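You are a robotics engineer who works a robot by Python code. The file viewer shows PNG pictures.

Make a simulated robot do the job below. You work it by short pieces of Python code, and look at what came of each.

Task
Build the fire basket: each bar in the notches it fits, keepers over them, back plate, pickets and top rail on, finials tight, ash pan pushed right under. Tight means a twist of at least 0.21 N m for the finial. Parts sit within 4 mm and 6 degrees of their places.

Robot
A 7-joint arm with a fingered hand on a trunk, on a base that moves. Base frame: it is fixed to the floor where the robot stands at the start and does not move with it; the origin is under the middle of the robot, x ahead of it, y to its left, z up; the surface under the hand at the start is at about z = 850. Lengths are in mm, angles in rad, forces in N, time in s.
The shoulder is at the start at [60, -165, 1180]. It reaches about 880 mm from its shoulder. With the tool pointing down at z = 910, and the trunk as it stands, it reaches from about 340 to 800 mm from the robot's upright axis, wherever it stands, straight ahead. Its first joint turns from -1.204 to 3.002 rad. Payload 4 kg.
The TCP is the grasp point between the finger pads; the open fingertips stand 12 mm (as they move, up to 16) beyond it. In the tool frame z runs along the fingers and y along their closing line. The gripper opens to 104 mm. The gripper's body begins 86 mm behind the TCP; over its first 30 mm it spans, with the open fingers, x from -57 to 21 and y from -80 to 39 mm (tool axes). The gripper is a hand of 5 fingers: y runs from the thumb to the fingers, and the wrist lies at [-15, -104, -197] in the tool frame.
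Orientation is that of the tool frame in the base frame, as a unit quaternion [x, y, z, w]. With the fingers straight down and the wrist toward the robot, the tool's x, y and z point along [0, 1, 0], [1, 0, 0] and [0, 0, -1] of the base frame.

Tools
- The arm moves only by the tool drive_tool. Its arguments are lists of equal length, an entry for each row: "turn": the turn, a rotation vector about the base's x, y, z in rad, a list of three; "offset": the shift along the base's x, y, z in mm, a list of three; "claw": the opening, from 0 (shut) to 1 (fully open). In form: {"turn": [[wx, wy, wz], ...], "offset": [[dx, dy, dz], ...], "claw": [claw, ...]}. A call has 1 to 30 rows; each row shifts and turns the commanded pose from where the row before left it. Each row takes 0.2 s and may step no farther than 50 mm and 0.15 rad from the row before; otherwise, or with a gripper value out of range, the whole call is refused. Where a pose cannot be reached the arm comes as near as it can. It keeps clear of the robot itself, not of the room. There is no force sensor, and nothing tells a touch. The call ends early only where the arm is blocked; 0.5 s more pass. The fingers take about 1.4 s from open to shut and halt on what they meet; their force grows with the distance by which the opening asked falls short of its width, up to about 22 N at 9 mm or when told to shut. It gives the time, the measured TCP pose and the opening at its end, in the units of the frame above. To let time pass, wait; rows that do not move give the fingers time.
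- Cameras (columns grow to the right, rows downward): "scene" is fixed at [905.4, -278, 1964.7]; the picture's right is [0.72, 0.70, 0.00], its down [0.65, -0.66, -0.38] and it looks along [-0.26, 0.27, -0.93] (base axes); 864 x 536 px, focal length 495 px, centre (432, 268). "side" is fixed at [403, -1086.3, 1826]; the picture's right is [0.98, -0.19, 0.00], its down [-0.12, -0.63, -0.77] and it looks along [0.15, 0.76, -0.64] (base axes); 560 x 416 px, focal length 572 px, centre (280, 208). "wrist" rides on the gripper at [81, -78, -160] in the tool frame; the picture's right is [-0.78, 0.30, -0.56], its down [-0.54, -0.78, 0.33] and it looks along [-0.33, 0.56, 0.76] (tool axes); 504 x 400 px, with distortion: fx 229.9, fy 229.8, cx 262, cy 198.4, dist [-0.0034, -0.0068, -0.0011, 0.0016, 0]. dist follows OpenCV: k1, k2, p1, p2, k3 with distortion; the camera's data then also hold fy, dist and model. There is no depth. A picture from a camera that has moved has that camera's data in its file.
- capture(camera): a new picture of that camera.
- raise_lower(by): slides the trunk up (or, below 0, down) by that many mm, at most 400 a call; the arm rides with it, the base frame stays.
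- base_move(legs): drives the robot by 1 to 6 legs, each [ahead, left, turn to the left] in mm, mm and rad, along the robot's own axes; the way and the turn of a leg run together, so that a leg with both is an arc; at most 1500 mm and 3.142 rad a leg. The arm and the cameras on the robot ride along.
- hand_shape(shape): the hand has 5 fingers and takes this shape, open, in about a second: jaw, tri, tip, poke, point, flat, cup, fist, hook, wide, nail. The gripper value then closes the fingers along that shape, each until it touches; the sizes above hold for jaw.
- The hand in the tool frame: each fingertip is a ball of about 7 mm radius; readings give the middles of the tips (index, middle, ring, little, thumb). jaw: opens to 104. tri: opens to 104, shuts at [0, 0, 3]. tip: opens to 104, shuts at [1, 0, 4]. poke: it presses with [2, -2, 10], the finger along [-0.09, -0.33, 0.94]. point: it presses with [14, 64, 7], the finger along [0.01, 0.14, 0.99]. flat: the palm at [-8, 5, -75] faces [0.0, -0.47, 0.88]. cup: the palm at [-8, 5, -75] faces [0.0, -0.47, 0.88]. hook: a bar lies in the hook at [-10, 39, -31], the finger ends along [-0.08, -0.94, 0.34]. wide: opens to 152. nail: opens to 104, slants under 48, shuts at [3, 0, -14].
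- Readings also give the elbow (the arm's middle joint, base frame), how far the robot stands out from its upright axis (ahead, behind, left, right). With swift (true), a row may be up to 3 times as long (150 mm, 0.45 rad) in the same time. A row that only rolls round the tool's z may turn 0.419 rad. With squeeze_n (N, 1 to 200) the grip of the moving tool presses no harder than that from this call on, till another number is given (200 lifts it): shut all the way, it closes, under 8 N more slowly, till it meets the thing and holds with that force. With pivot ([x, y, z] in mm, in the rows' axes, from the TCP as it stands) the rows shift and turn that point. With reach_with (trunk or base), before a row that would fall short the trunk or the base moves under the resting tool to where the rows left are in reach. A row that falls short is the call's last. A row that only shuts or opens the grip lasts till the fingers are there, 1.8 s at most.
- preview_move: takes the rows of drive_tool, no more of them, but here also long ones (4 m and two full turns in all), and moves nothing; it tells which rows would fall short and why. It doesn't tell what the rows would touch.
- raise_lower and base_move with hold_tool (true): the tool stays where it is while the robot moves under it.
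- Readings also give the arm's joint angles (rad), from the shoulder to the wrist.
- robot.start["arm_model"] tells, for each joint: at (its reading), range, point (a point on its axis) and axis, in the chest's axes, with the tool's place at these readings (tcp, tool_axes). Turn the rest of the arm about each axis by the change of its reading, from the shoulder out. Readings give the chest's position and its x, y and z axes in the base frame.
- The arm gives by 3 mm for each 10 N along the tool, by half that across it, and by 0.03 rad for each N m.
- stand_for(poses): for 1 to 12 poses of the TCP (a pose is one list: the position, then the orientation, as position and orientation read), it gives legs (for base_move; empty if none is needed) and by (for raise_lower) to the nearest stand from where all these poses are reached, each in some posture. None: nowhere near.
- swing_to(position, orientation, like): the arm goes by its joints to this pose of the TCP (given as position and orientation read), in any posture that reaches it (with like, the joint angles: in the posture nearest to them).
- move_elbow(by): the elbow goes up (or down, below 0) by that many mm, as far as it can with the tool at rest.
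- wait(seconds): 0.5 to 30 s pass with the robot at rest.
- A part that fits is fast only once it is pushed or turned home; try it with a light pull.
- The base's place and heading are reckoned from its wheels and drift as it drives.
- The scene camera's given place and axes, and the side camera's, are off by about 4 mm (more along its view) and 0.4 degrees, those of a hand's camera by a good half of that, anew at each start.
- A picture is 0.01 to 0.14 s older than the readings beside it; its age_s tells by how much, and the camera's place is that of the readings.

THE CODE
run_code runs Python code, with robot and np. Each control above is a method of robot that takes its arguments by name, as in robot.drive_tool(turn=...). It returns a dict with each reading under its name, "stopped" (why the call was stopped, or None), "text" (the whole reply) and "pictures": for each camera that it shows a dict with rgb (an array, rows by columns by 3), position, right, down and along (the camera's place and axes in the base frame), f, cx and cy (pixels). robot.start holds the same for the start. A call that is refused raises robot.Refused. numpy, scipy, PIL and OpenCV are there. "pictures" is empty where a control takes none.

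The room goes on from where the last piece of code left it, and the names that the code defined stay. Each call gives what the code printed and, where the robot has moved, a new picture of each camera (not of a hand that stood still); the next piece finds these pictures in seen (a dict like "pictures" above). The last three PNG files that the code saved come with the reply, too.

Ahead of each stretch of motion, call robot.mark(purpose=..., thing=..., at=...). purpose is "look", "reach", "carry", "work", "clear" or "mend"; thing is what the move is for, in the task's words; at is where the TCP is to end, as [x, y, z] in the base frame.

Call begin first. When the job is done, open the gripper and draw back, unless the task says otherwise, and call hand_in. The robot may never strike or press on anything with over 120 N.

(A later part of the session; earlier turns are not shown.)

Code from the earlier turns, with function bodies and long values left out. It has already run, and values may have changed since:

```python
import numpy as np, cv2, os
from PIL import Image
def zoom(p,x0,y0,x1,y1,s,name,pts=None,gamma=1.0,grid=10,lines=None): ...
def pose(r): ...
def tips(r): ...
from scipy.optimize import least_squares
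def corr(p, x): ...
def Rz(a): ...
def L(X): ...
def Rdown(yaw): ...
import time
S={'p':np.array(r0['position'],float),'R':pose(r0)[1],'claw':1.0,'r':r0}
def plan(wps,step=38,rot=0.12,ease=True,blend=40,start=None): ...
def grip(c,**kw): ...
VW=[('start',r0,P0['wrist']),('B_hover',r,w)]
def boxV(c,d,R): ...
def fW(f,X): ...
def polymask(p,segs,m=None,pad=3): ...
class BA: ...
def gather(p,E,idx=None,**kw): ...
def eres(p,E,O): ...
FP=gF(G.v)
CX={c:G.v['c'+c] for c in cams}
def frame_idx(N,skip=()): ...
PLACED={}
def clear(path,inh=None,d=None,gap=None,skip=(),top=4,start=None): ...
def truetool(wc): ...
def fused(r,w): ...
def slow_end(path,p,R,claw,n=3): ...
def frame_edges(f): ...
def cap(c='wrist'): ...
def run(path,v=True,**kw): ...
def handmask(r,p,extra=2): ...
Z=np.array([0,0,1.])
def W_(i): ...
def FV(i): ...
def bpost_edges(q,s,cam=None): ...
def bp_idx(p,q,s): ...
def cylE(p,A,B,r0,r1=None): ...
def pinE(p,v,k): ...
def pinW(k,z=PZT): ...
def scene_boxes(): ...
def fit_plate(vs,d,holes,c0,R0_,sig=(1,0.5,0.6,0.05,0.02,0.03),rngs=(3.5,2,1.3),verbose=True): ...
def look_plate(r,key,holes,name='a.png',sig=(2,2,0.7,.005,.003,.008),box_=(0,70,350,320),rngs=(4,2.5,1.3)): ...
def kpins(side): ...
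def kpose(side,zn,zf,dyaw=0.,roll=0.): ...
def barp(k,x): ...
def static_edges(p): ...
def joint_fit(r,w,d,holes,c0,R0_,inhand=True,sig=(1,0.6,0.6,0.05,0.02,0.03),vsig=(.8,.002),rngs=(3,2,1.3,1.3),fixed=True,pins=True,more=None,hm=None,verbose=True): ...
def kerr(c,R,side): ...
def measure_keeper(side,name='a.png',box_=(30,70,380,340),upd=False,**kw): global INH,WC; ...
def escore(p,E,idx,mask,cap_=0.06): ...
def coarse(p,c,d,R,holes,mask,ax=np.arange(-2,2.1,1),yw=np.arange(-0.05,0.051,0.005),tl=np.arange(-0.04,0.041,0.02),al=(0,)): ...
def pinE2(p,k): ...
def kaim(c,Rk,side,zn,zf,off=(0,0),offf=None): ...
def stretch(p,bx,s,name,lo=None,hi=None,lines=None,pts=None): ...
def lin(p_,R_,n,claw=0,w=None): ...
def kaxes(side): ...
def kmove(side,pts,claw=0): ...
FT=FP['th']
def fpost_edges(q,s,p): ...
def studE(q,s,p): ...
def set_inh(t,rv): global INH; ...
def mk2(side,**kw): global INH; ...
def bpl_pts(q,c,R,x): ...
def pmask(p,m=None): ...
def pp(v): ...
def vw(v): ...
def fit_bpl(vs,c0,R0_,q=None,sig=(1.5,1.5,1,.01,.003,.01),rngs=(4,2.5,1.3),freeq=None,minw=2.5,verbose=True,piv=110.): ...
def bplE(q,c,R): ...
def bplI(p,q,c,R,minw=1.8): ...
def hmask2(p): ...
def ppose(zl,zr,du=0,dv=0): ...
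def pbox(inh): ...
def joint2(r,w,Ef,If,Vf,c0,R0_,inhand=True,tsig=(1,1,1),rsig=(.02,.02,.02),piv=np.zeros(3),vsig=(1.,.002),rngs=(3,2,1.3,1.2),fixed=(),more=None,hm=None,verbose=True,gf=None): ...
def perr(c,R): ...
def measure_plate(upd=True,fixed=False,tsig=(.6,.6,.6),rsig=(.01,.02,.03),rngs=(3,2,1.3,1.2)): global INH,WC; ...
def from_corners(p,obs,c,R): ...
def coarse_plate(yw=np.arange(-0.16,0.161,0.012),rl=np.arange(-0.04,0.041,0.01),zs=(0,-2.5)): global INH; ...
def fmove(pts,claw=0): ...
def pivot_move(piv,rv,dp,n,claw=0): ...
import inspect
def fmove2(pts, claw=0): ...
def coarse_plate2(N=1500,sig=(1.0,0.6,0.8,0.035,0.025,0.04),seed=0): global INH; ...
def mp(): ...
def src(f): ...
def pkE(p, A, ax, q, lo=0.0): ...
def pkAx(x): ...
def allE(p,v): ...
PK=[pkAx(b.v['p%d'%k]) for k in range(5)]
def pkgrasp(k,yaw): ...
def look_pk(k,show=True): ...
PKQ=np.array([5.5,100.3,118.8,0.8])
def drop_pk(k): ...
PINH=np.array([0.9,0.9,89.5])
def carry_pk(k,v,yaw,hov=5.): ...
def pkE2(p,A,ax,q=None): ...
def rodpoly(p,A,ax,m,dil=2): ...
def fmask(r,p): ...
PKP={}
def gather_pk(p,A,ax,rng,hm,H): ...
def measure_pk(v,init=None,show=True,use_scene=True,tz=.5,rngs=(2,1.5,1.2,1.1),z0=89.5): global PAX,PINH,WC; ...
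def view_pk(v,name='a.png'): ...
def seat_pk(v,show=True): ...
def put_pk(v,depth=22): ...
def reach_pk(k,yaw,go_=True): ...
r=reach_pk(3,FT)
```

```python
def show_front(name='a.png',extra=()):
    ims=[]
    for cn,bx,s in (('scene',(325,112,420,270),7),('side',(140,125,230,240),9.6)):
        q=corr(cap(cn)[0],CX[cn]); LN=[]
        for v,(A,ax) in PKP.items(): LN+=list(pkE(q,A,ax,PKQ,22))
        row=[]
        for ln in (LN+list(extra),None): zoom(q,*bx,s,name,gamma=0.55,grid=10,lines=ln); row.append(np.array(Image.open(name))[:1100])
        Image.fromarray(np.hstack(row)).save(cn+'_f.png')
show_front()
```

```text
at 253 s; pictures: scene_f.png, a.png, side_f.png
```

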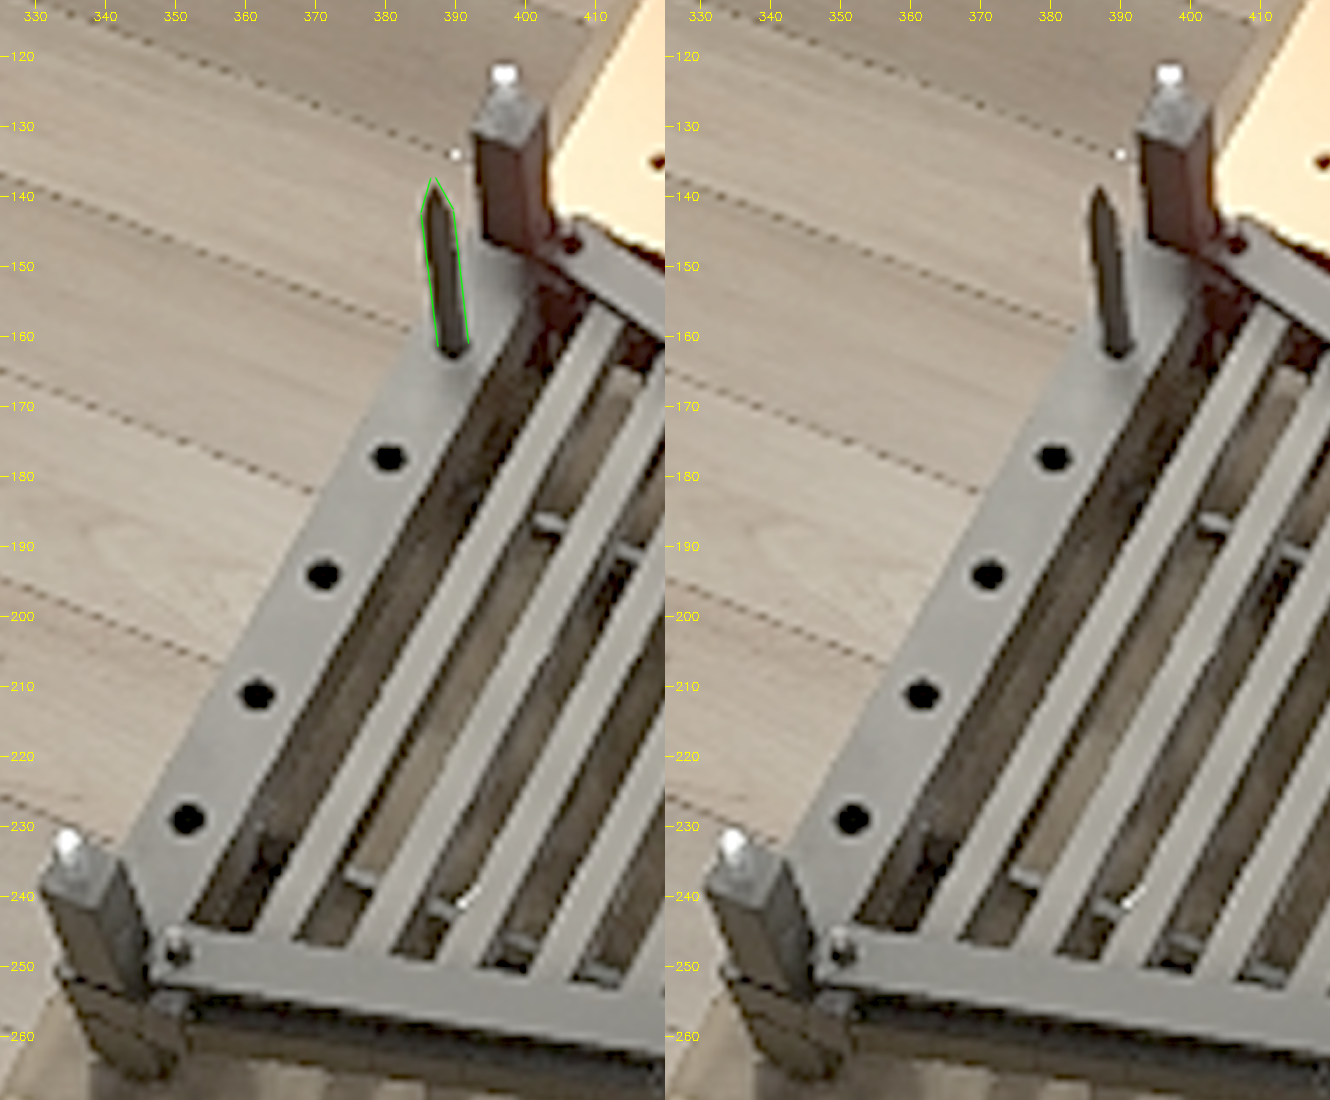

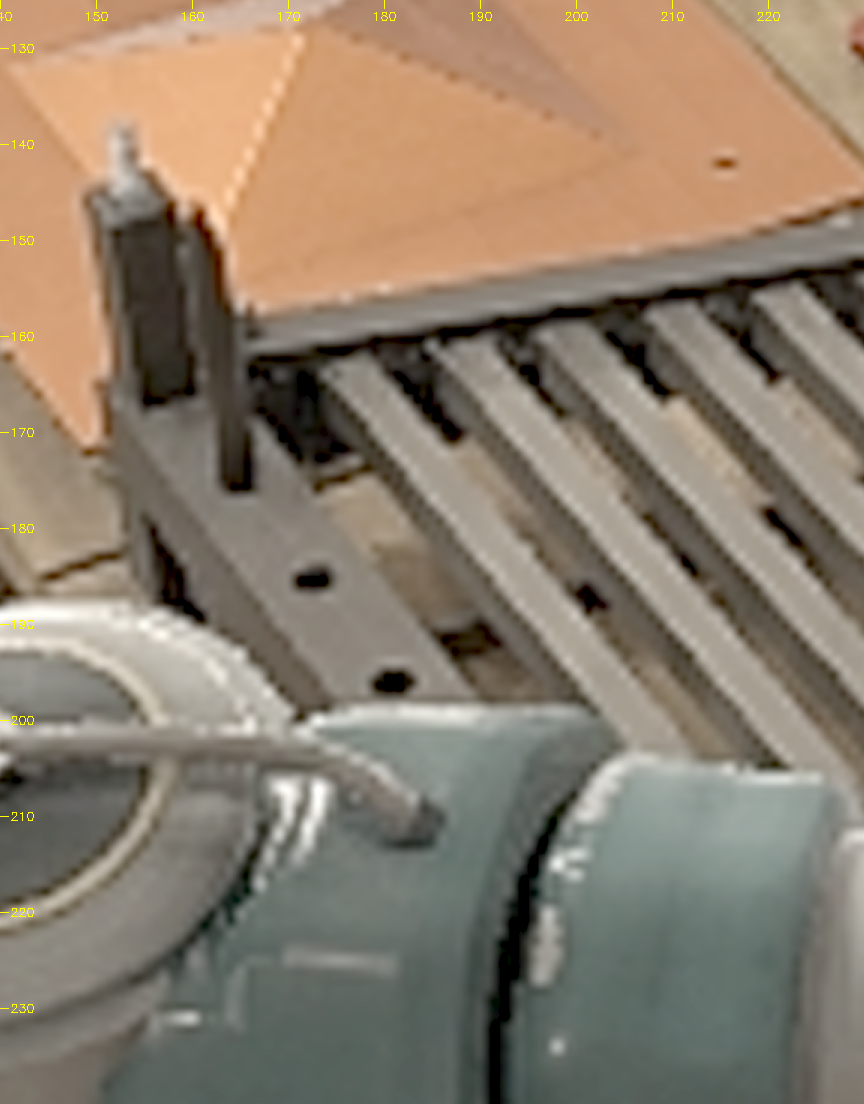

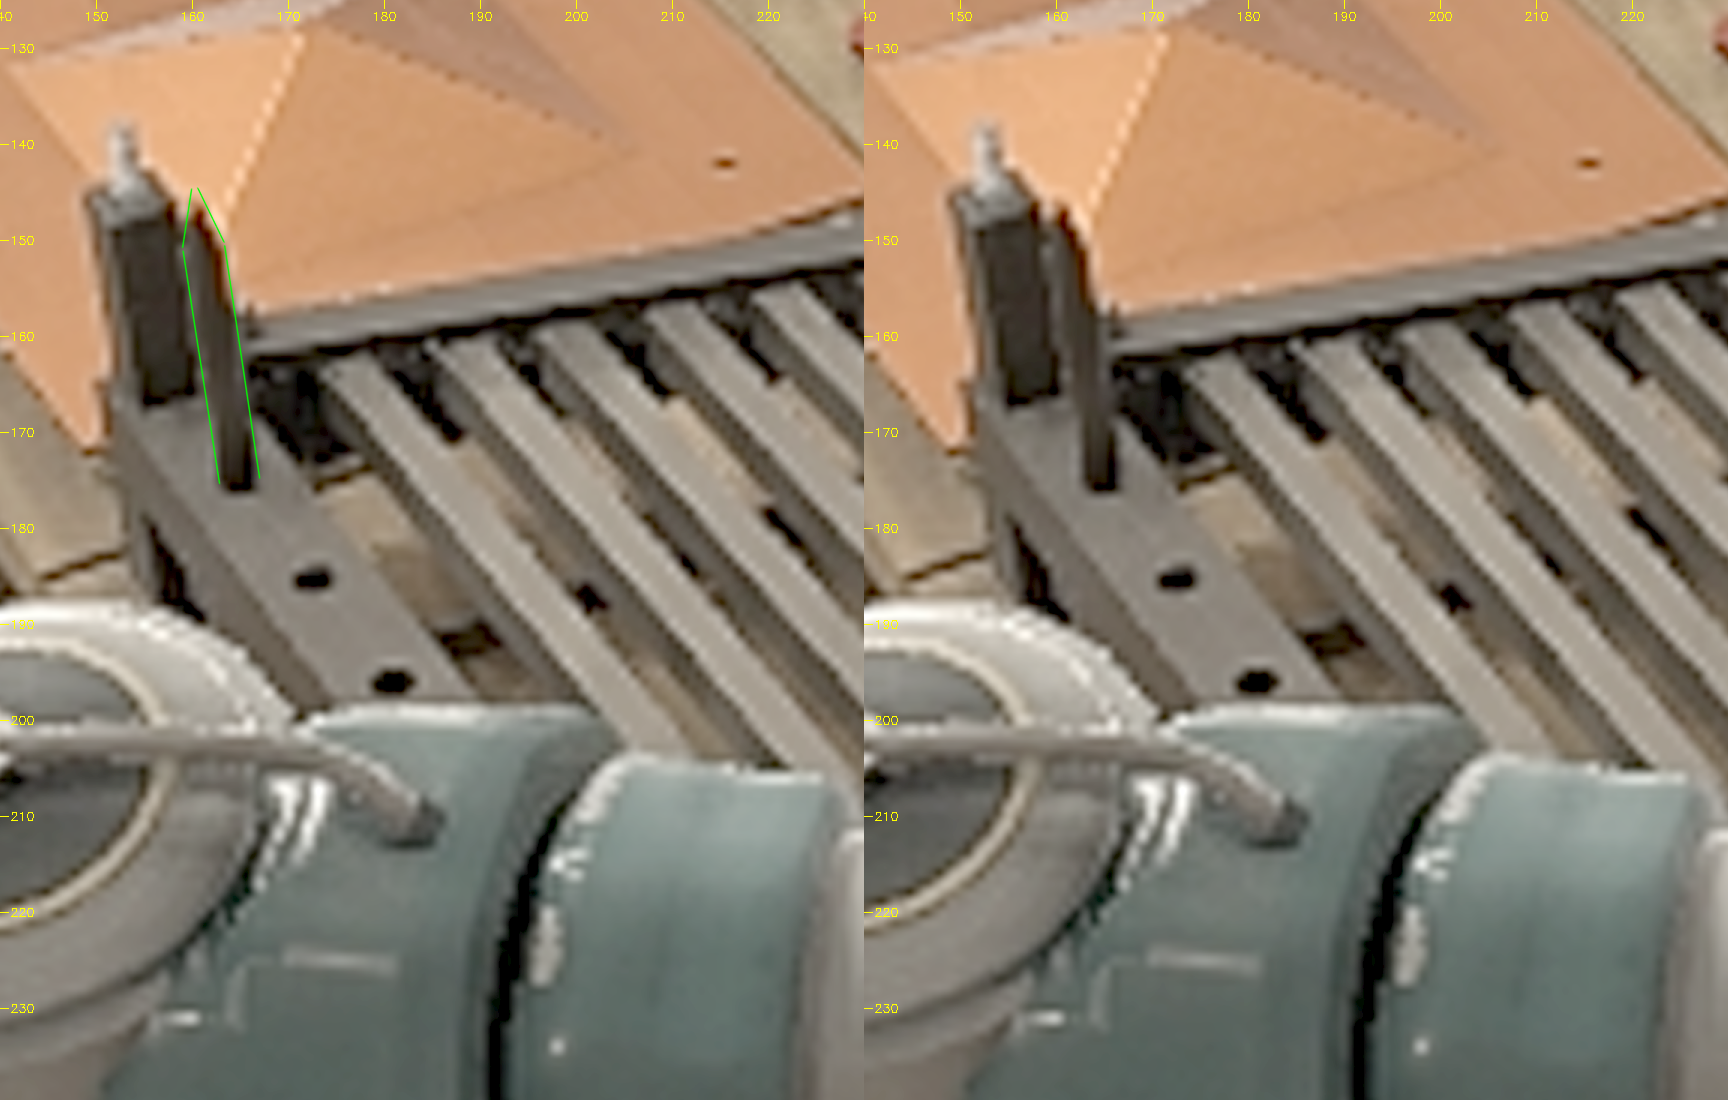

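```python
def take_pk(k,v,yaw,off=(1.8,-1.0),hov=7.):
    global PINH,PAX
    r=grip(0,squeeze_n=8); print(r['fingertips'],r['finger_gap'])
    if not 2.5<r['finger_gap']<8: raise RuntimeError('odd grip')
    PINH=np.array([1.0,-0.8,pose(r)[0][2]-858]); PAX=np.array([0,0,-1.]); drop_pk(k)
    H=fW(FP,[off[0],v+off[1],FP['zb']]); Rh=Rdown(yaw); ph=H+Z*hov-Rh@PINH; p0=S['p'].copy()
    w1=np.r_[p0[:2],1050.]+(ph-p0)*[.16,.16,0]
    st=dict(p=p0+Z*16,R=S['R'],claw=0)
    path=[(p0+Z*5,S['R'],0),(p0+Z*16,S['R'],0)]+plan([(np.r_[p0[:2],1012.],S['R'],0),(w1,S['R'],0),(np.r_[ph[:2],1052.],Rh,0),(ph,Rh,0)],step=36,blend=30,start=st)
    m=clear(path,inh=(PINH-[0,0,59],np.eye(3)),d=[11,11,118],gap=4,top=6,skip=('sock%d'%(k+1),))
    if m<4: return path
    robot.mark(purpose='carry',thing='picket',at=(ph-Z*(hov+23)).tolist())
    r=run(slow_end(path[:-1],ph,Rh,0,n=2)); print(r['fingertips'],r['finger_gap'])
take_pk(3,52,FT); Z0=PINH[2]
e,tl=measure_pk(52,z0=Z0)
```

```text
t=254.3 pos [ 905.  -127.9  948. ] err [-0.2  0.4  1. ] rot err [ 1.1  1.6 -0.2] gap 2.3 q [ 1.83  1.37 -2.    1.49 -2.01  0.96 -2.22] 
[[8.4, 4.9, 3.6], [-8.9, 9.7, 4.4], [-24.5, -6.5, -59.6], [-36.2, -7.9, -65.6], [0.8, -10.0, 2.3]] 2.3
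Traceback (most recent call last):
  File "code180", line 14, in <module>
    take_pk(3,52,FT); Z0=PINH[2]
    ~~~~~~~^^^^^^^^^
  File "code180", line 4, in take_pk
    if not 2.5<r['finger_gap']<8: raise RuntimeError('odd grip')
                                  ^^^^^^^^^^^^^^^^^^^^^^^^^^^^^^
RuntimeError: odd grip
at 254 s; pictures: scene, wrist, side
```

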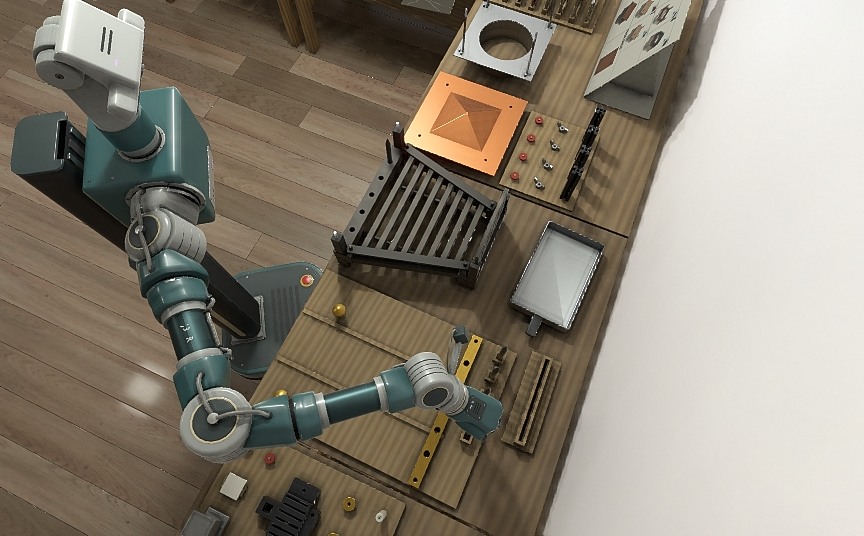

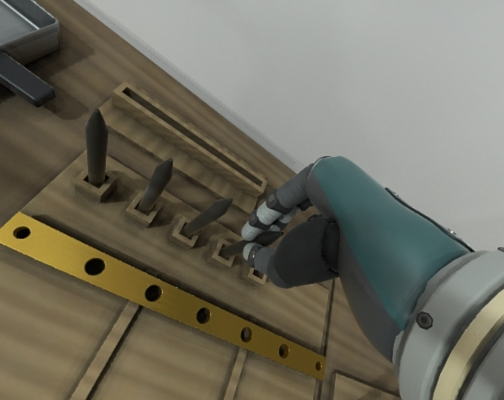

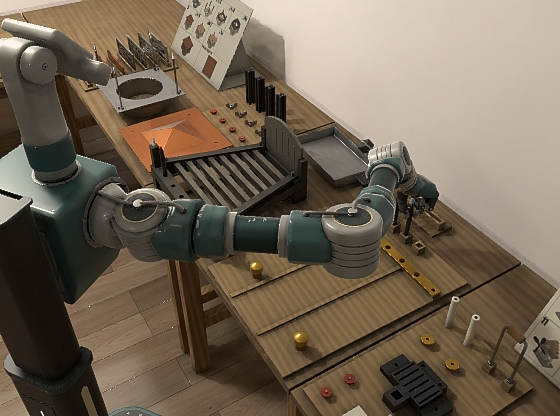

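```python
g=look_pk(3); print(S['r']['fingertips'])
```

```text
n 3 shift [ 0.11 -0.41 -0.  ] sd [1.7  0.81 0.01] rod in tool [-1.52  0.79  3.5 ]
[[8.4, 4.9, 3.6], [-8.9, 9.7, 4.4], [-24.5, -6.5, -59.6], [-36.2, -7.9, -65.6], [0.8, -10.0, 2.3]]
at 254 s; pictures: a.png, b.png
```

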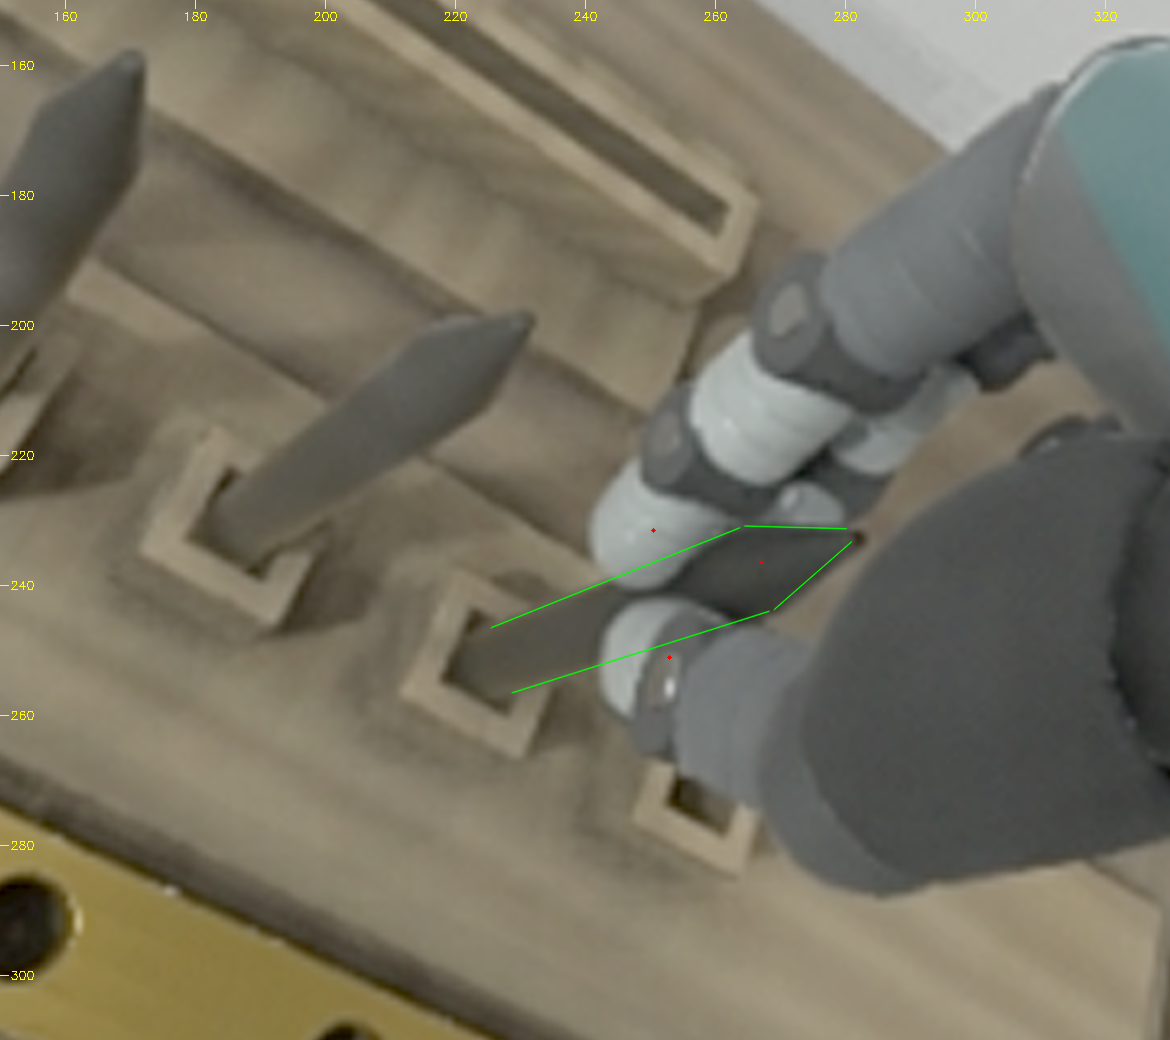

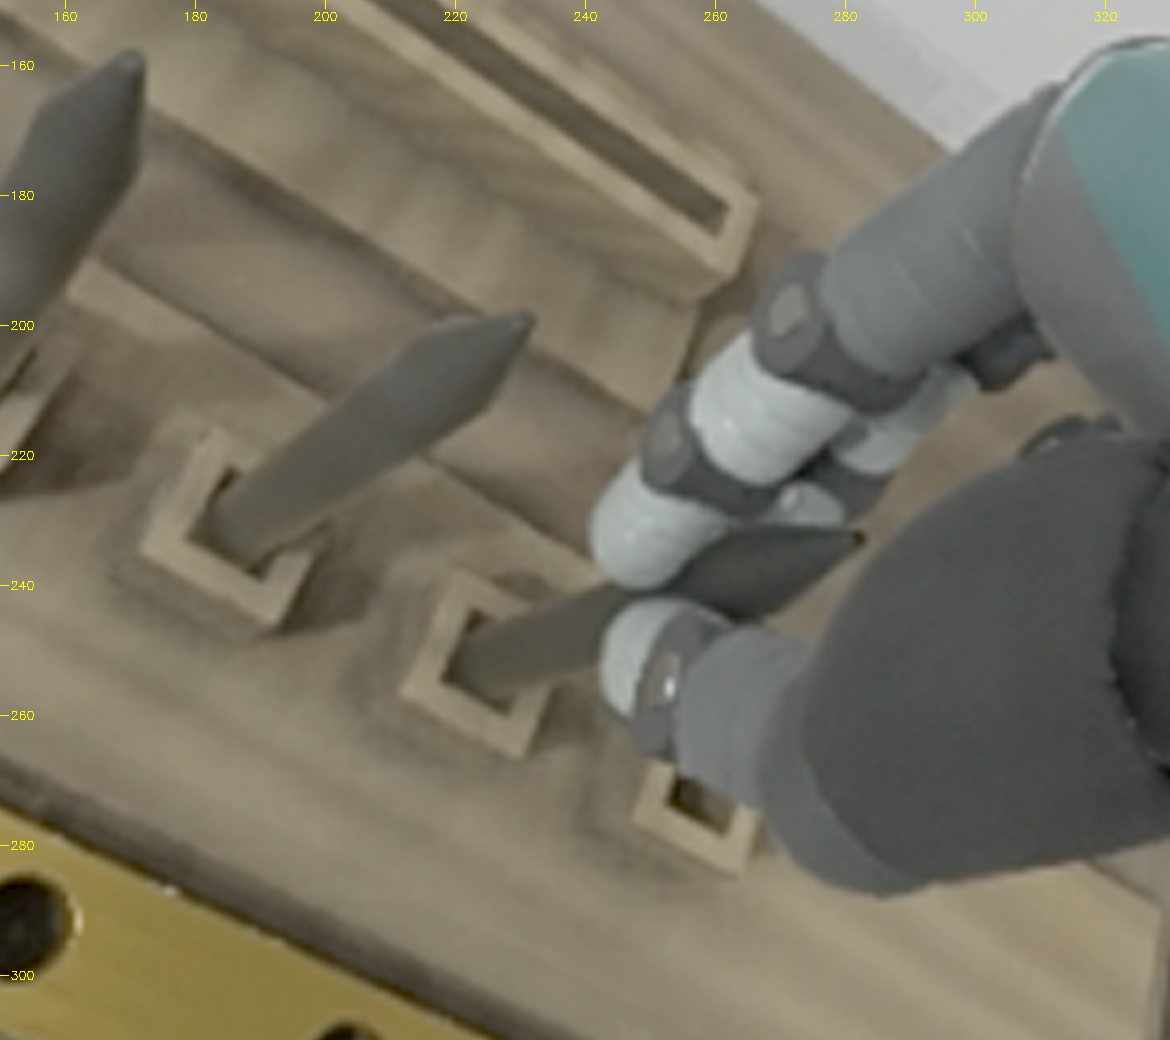

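```python
def rodc(r):
    f=np.array(r['fingertips'])[[0,1,4],:2]
    return least_squares(lambda c:np.r_[np.linalg.norm(f-c,axis=1)-[11.6,11.6,11.0],c*0.2],[0,0.5]).x
def move_pk(k,v,yaw,off=(1.8,-1.0),hov=7.):
    global PINH,PAX,Z0
    r=S['r']; Z0=pose(r)[0][2]-858; PINH=np.r_[rodc(r)+[0,-1.2],Z0]; PAX=np.array([0,0,-1.]); drop_pk(k)
    H=fW(FP,[off[0],v+off[1],FP['zb']]); Rh=Rdown(yaw); ph=H+Z*hov-Rh@PINH; p0=S['p'].copy()
    w1=np.r_[p0[:2],1050.]+(ph-p0)*[.16,.16,0]
    st=dict(p=p0+Z*16,R=S['R'],claw=0)
    path=[(p0+Z*5,S['R'],0),(p0+Z*16,S['R'],0)]+plan([(np.r_[p0[:2],1012.],S['R'],0),(w1,S['R'],0),(np.r_[ph[:2],1052.],Rh,0),(ph,Rh,0)],step=36,blend=30,start=st)
    m=clear(path,inh=(PINH-[0,0,59],np.eye(3)),d=[11,11,118],gap=4,top=6,skip=('sock%d'%(k+1),))
    if m<4: raise RuntimeError('tight')
    robot.mark(purpose='carry',thing='picket',at=(ph-Z*(hov+23)).tolist())
    r=run(slow_end(path[:-1],ph,Rh,0,n=2)); print(r['fingertips'],r['finger_gap'])
_s=inspect.getsource(measure_pk).replace("b.add('g',[0.9,0.7,z0]","b.add('g',[*rodc(r),z0]").replace("b.add('t',np.zeros(2),[4,4])","b.add('t',rodc(r),[4,4])")
exec(_s)
move_pk(3,52,FT)
e,tl=measure_pk(52,z0=Z0)
```

```text
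clear: held-table 8.7@0, held-beam 8.8@22, held-pk3 20.4@4, held-pkt3 23.3@4, held-sock5 25.0@0, hand-pk3 25.1@0 of 23
t=259.6 pos [ 357.4  123.  1018.7] err [-0.7 -0.2  0.9] rot err [ 1.1  1.6 -0.2] gap 5.2 q [ 1.97  0.15 -1.84  1.94 -1.73  1.7  -0.8 ] 
[[7.8, 4.9, 3.2], [-8.8, 8.5, 4.9], [-24.7, -4.0, -65.4], [-36.8, -5.3, -69.7], [0.0, -8.7, 2.2]] 5.2
n [68, 22, 6, 26] arc 4 rms [0.5, 0.8, 0.4, 0.7] view [ 0.63  0.46 -0.49] [0.9 3.9 2.1] sc [ 0.16 -0.1 ]
bottom-hole (u,v,z) [-1.59  0.64  7.95] lean [ 45. -19.] in hand [ 2.000e-02 -3.460e+00  9.014e+01] g [-1.66  0.58 90.14] sd [0.23 0.21]
at 260 s; pictures: scene, wrist, side, b.png
```

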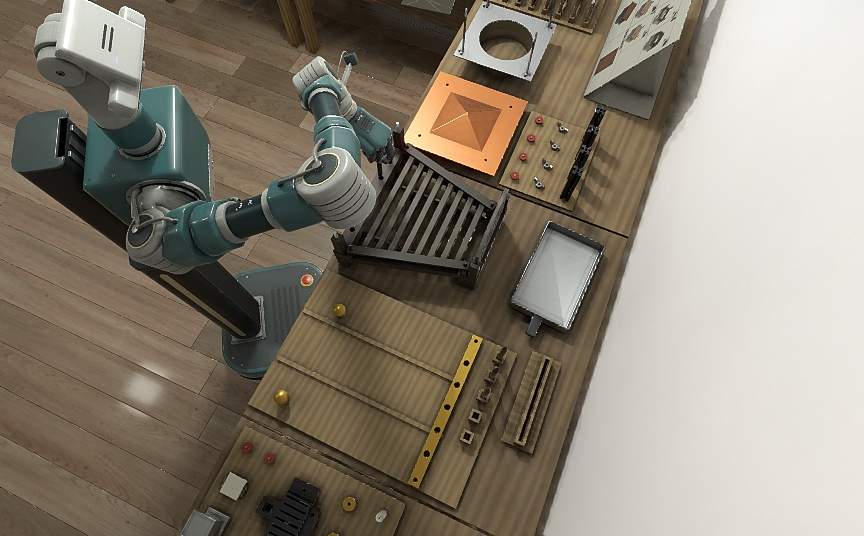

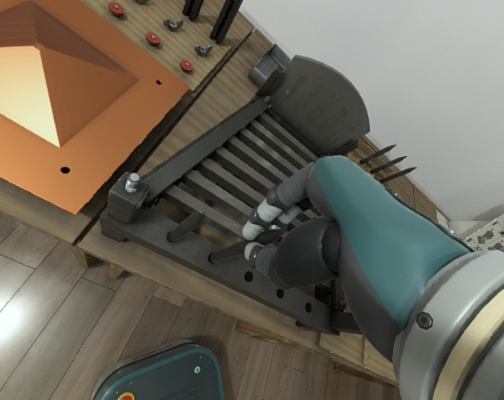

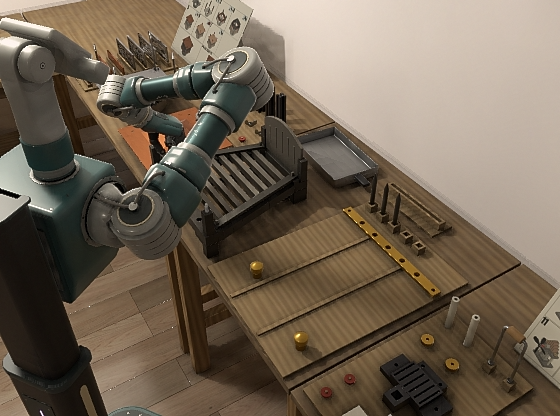

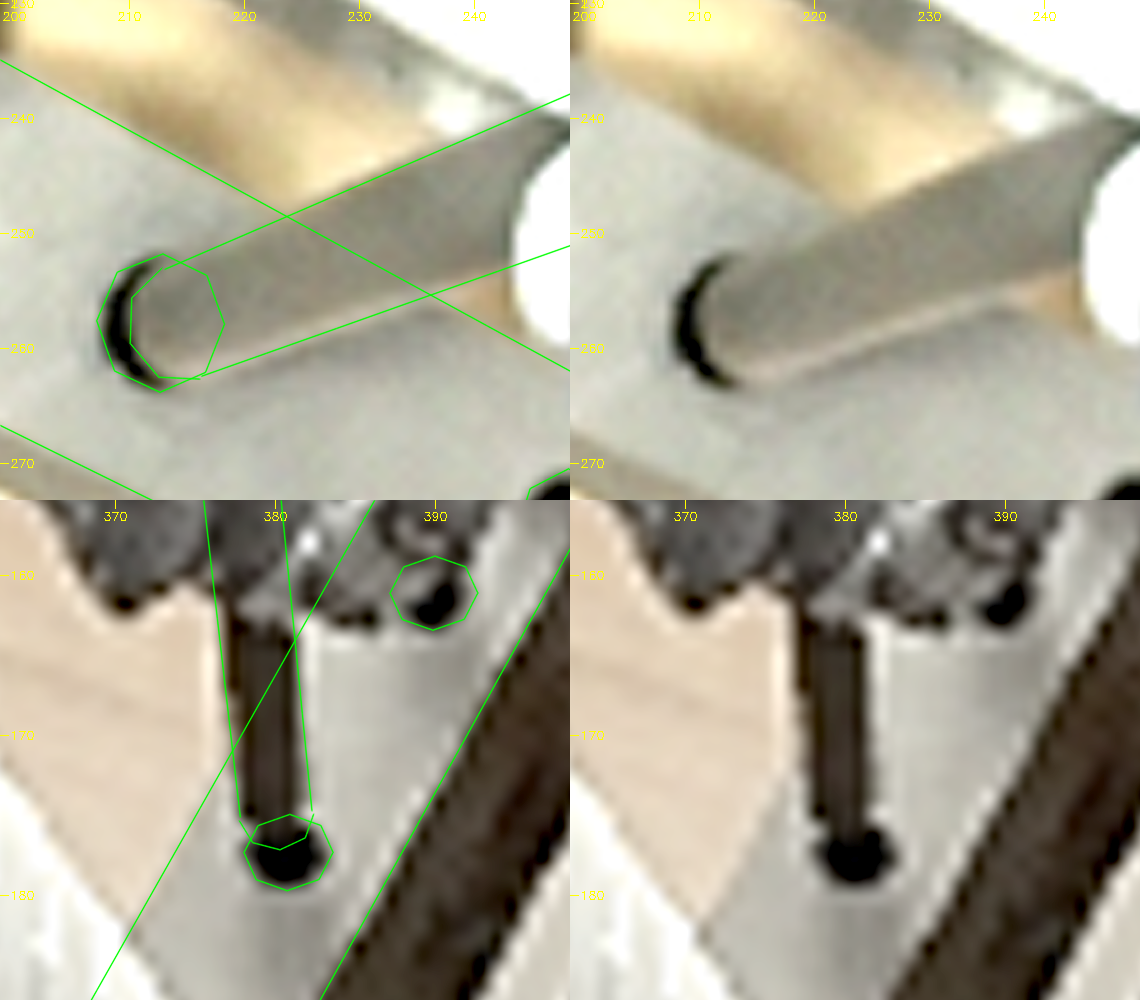

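```python
def enter_pk(v,e,bias=(0.2,0.)):
    d=-e[:2]+bias; h=e[2]
    r=fmove([(*(d*0.7),-h*0.15),(*d,-h*0.45),(*d,-h+1),(*d,-h-2.5),(*d,-h-5.5)]); print(r['fingertips'],r['finger_gap']); view_pk(v)
enter_pk(52,e)
```

```text
t=261.6 pos [ 359.7  124.3 1004.4] err [-0.3  1.   0.1] rot err [ 1.1  1.6 -0.2] gap 4.6 q [ 1.95  0.15 -1.86  1.94 -1.76  1.68 -0.79] 
[[9.6, 5.7, 3.4], [-8.8, 8.5, 4.9], [-24.7, -4.0, -65.4], [-36.8, -5.3, -69.7], [0.0, -8.7, 2.2]] 4.6
model bottom [ 1.   1.2 -6.4]
at 262 s; pictures: scene, wrist, side, a.png
```

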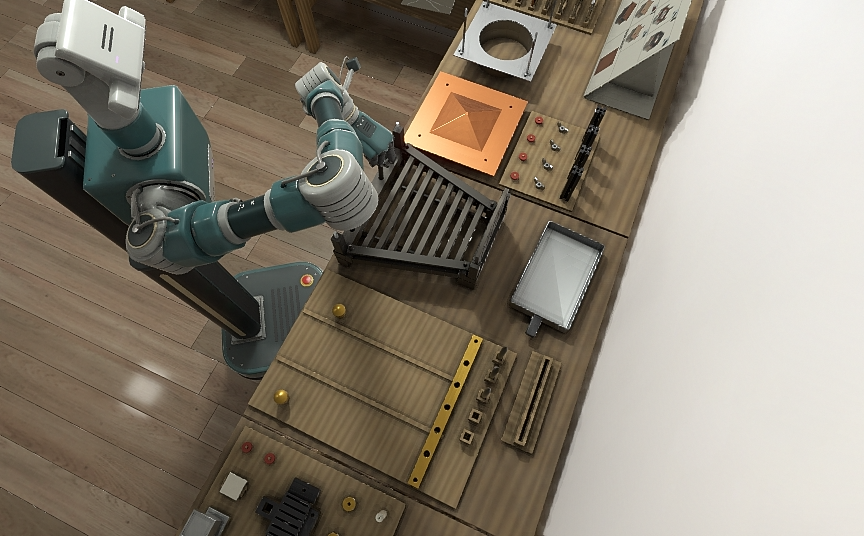

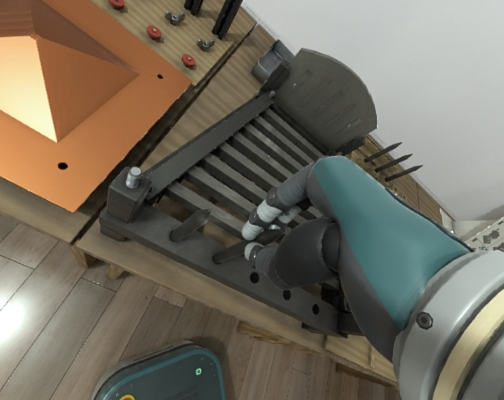

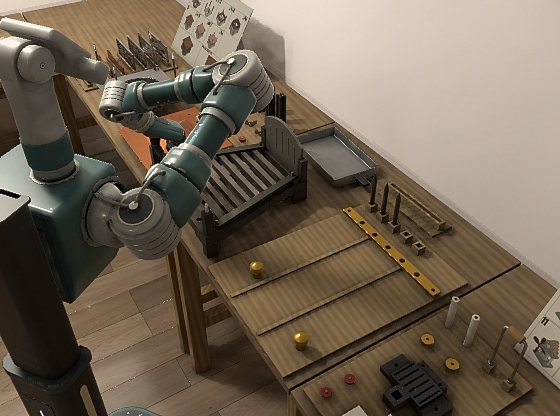

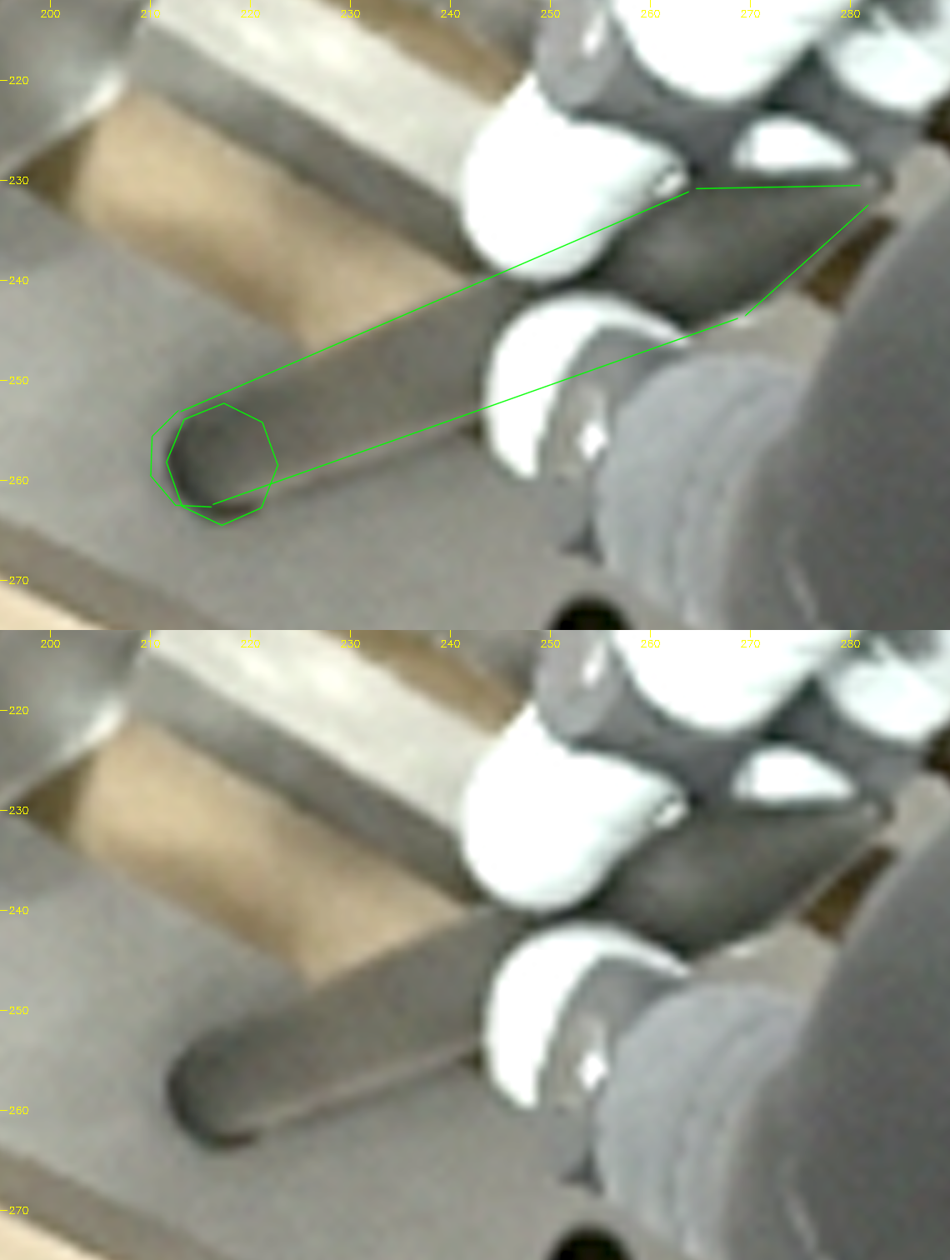

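```python
def finish_pk(v,tl,dz=-17.):
    d=-tl[:2]*65
    r=fmove([(*(d*0.3),dz*0.3),(*(d*0.7),dz*0.7),(*d,dz)]); print(r['fingertips'],r['finger_gap'])
    robot.mark(purpose='clear',thing='picket',at=(S['p']+Z*60).tolist())
    r=grip(0.26); put_pk(v,23); return seat_pk(v)
A,ax=finish_pk(52,tl)
```

```text
t=262.6 pos [356.7 124.8 986.9] err [-0.2  1.4 -0.4] rot err [ 0.   0.  -0.2] gap 4.6 q [ 1.92  0.13 -1.89  1.94 -1.79  1.67 -0.76] 
[[9.6, 5.7, 3.4], [-8.8, 8.5, 4.9], [-24.7, -4.0, -65.4], [-36.8, -5.3, -69.7], [0.0, -8.7, 2.2]] 4.6
t=264.3 pos [356.6 124.7 987.1] err [-0.3  1.3 -0.2] rot err [ 0.   0.  -0.2] gap 29.6 q [ 1.92  0.13 -1.89  1.94 -1.79  1.67 -0.76] 
depth [  0.24   0.12 -13.73] lean [ 13. -18.] sd [0.4  0.4  2.25] [16. 17.]
at 264 s; pictures: scene, wrist, side, a.png
```

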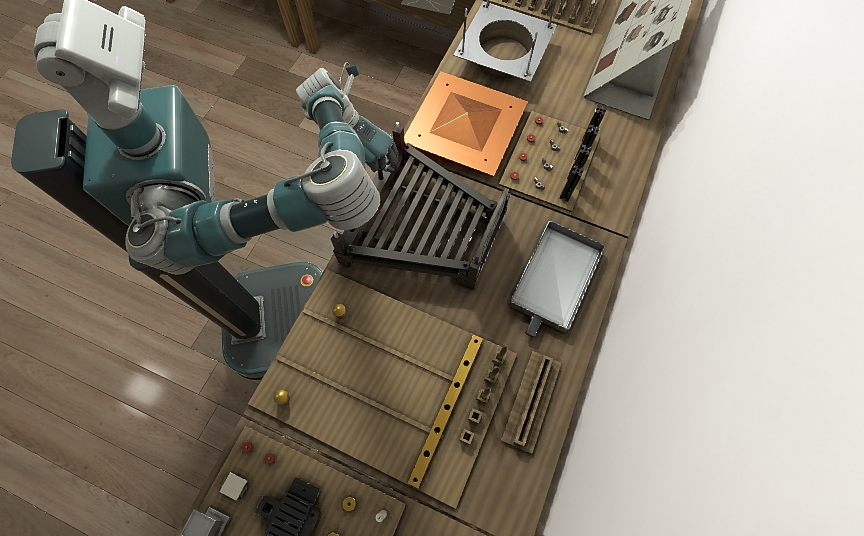

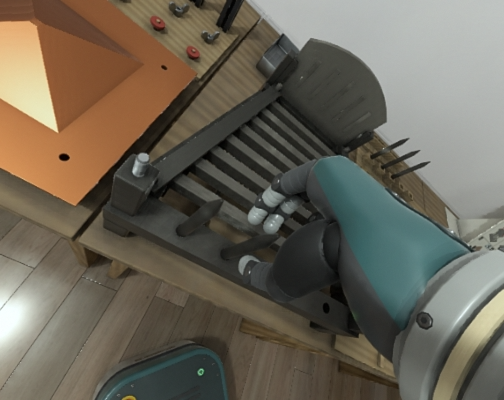

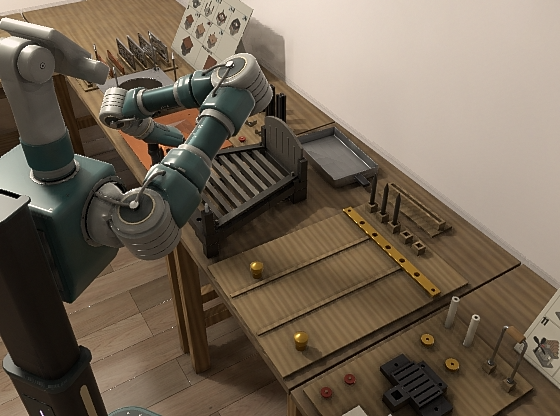

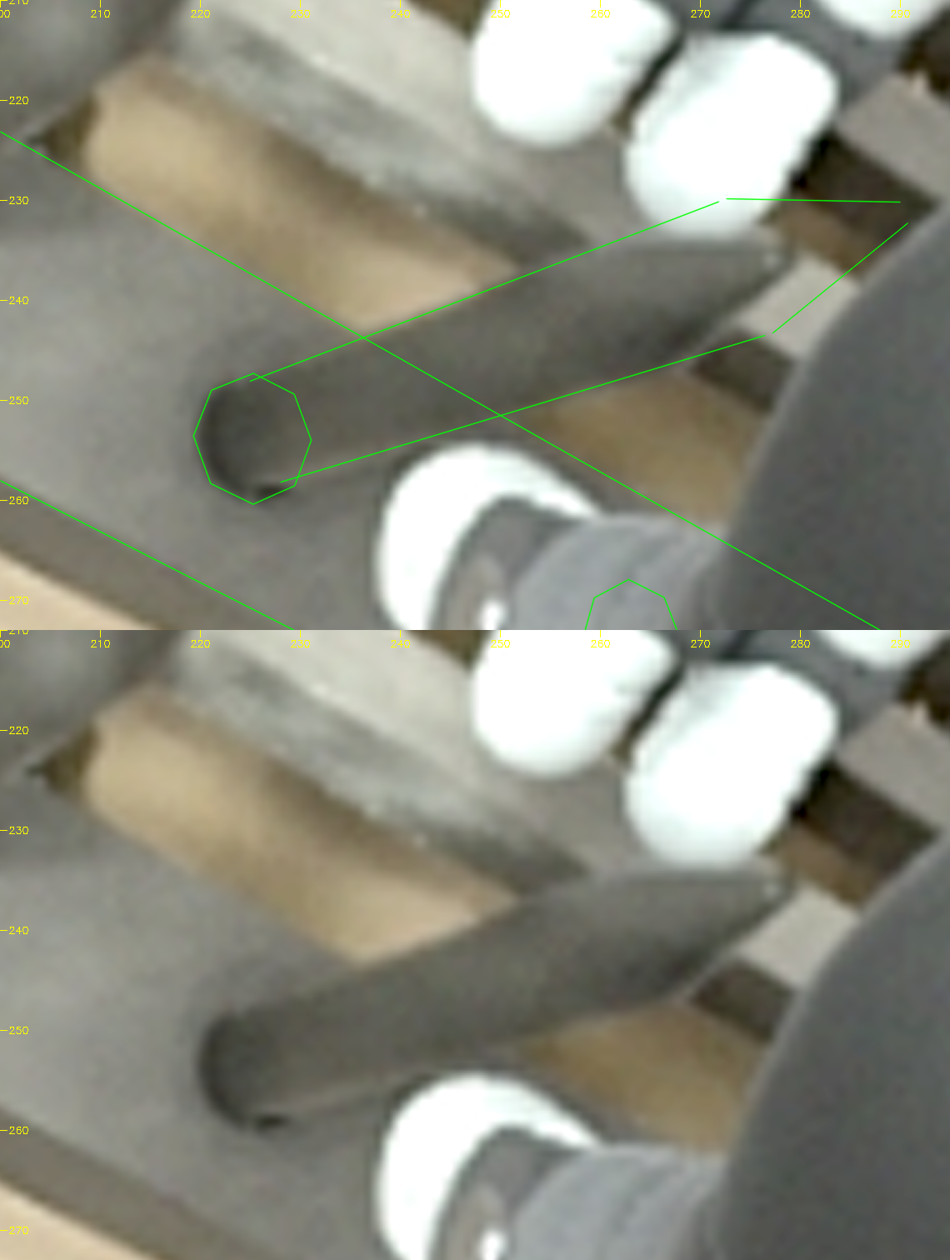

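```python
def fit_front(views,vs,depth0=25.,show=None,fixed=True,rngs=(2.5,1.8,1.3,1.1)):
    b=BA(); b.add('d',[depth0],[4])
    for v in vs: b.add('h%d'%v,[0,0],[.5,.5]); b.add('l%d'%v,[0,0],[.012,.012])
    for i in views: b.add('n%d'%i,np.zeros(6),[1.]*3+[.002]*3)
    def pz(v_,v): a=np.r_[v_['l%d'%v],1]; a=Rz(FT)@a/np.linalg.norm(a); h=v_['h%d'%v]; return fW(FP,[h[0],v+h[1],FP['zb']])-a*v_['d'][0],a
    def EE(p,v_,vv): return np.concatenate([pkE(p,*pz(v_,v),PKQ,30) for v in vv])
    E0,N=frame_edges(FP); E1=E0[[j for j in frame_idx(N,()) if N[j][0] not in('near','far','end')]]
    view=lambda v_,i:corr(VW[i][2],CX['wrist']+v_['n%d'%i])
    for rng in rngs:
        O={}
        for i,vv in views.items():
            p=view(b.v,i); hm=handmask(VW[i][1],p,0); mk=hm
            for v in vs: mk=rodpoly(p,*pz(b.v,v),mk,1)
            for k in ('KL','KR','plate'): mk=polymask(p,boxV(*PLACED[k]),mk,1)
            for s in (1,-1): mk=polymask(p,boxV(fW(FP,[0,s*157.7,962]),[20,20,86],Rz(FT)),mk,1)
            O[i]=(gather(p,E1,rng=min(rng,2),seg=9,mask=mk,trim=0.3),gather(p,EE(p,b.v,vv),rng=rng,seg=5,trim=0.5,minc=0.006))
        b.solve(lambda v_:[x for i,vv in views.items() for x in (eres(view(v_,i),E1,O[i][0])/0.35,eres(view(v_,i),EE(view(v_,i),v_,vv),O[i][1])/0.5)],nfev=6)
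    print('depth',b.v['d'].round(2),b.sd['d'].round(2))
    for v in vs: print(v,b.v['h%d'%v].round(2),(b.v['l%d'%v]*1000).round(0),(b.sd['l%d'%v]*1000).round(0))
    if show is not None:
        p=view(b.v,show); stretch(p,(100,140,310,300),6,'a.png',lo=10,hi=140,lines=list(EE(p,b.v,views[show]))+list(E1))
    return {v:pz(b.v,v) for v in vs}
idx=[i for i,x in enumerate(VW) if x[0] in('pks','pkh','pkv')]; print([(i,VW[i][0]) for i in idx])
ks=[i for i in idx if VW[i][0]=='pks']
res=fit_front({ks[0]:[104],ks[1]:[104,52],ks[1]-1:[104],ks[1]-2:[104]},[104,52],show=ks[1])
```

```text
[(103, 'pkh'), (104, 'pkh'), (105, 'pkh'), (106, 'pkh'), (107, 'pkh'), (108, 'pkv'), (109, 'pkv'), (110, 'pks'), (113, 'pkh'), (114, 'pkv'), (115, 'pks')]
depth [22.35] [0.85]
104 [ 0.05 -0.09] [-10.  -4.] [6. 4.]
52 [-0.01  0.14] [-5.  3.] [7. 7.]
at 264 s; pictures: a.png
```

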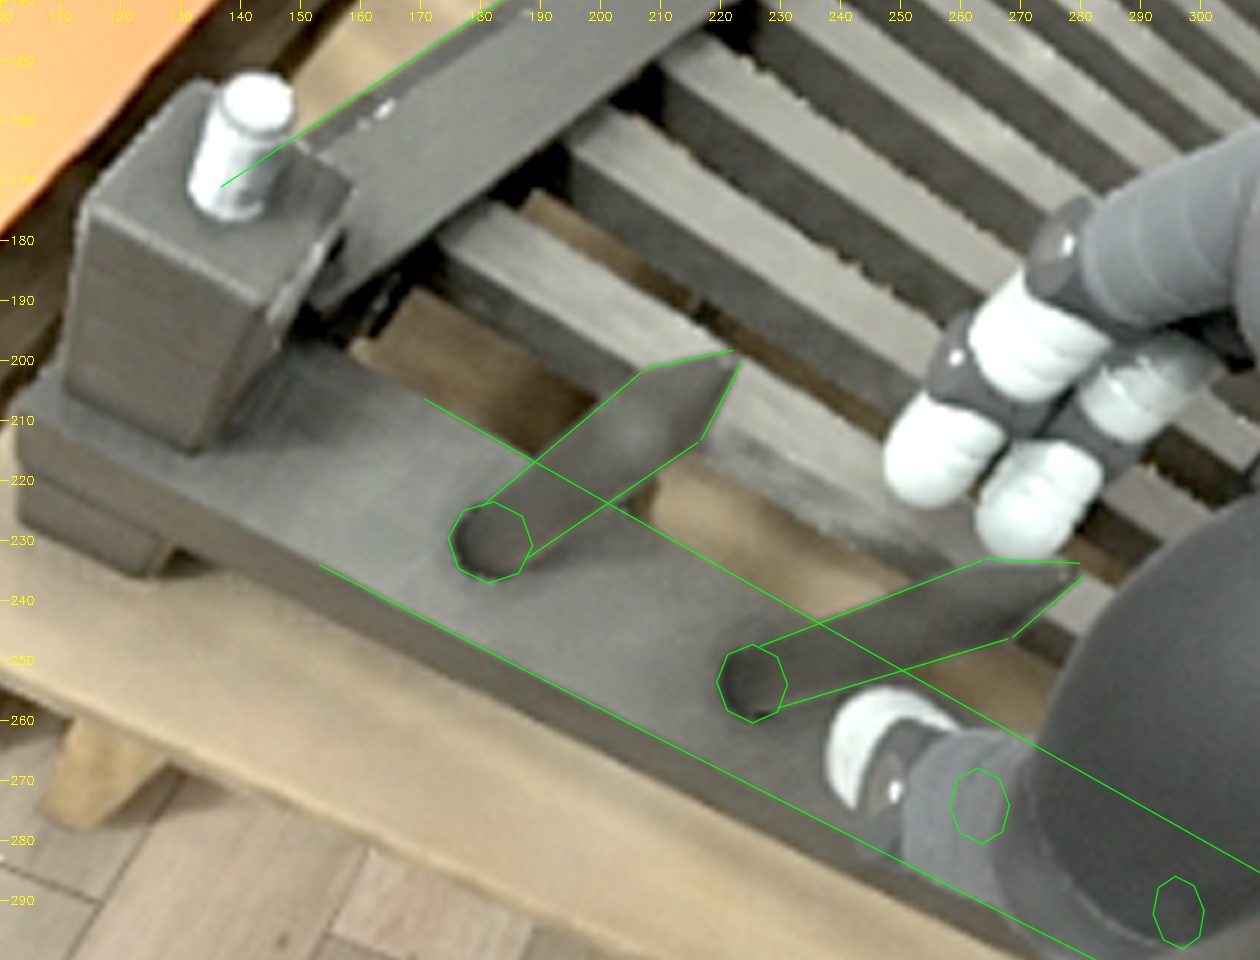

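```python
def look_pk(k,show=True):
    time.sleep(0.5); r=S['r']; w=fused(r,cap()[0]); VW.append(('pk',r,w)); p=corr(w,CX['wrist']); hm=handmask(r,p,0)
    A,ax=PK[k]; b=BA(); b.add('t',np.zeros(3),[1.5,1.5,.01])
    for rng in (3,2,1.2):
        O=gather(p,pkE(p,A+b.v['t'],ax,PKQ,27),rng=rng,seg=5,mask=None,trim=0.6,minc=0.008)
        b.solve(lambda v:[eres(p,pkE(p,A+v['t'],ax,PKQ,27),O)/0.35])
    pm,Rm=truetool(p); g=A+b.v['t']+ax*((pm[2]-3.5-A[2])/ax[2])
    print('n',len(O),'shift',b.v['t'].round(2),'sd',b.sd['t'].round(2),'rod in tool',(Rm.T@(g-pm)).round(2))
    if show: zoom(p,190,190,310,290,6.5,'a.png',gamma=0.6,grid=20,lines=list(pkE(p,A+b.v['t'],ax,PKQ,27)),pts=tips(r))
    return Rm.T@(g-pm)
r=reach_pk(2,FT-0.15); g=look_pk(2)
```

```text
clear: hand-ppk@52 6.2@0, hand-pk3 6.3@17, hand-ppkt@52 8.5@1, hand-pkt3 10.2@17, hand-pk2 30.7@17 of 19
t=269.4 pos [888.3 -85.1 946.2] err [-1.  -0.2 -0.8] rot err [ 0.3 -2.8  2.6] gap 29.6 q [ 1.9   1.23 -2.12  1.5  -2.07  1.04 -1.92] 
n 22 shift [ 0.79 -0.48  0.  ] sd [0.39 0.26 0.01] rod in tool [-0.27  2.03  3.51]
at 269 s; pictures: scene, wrist, side, a.png
```

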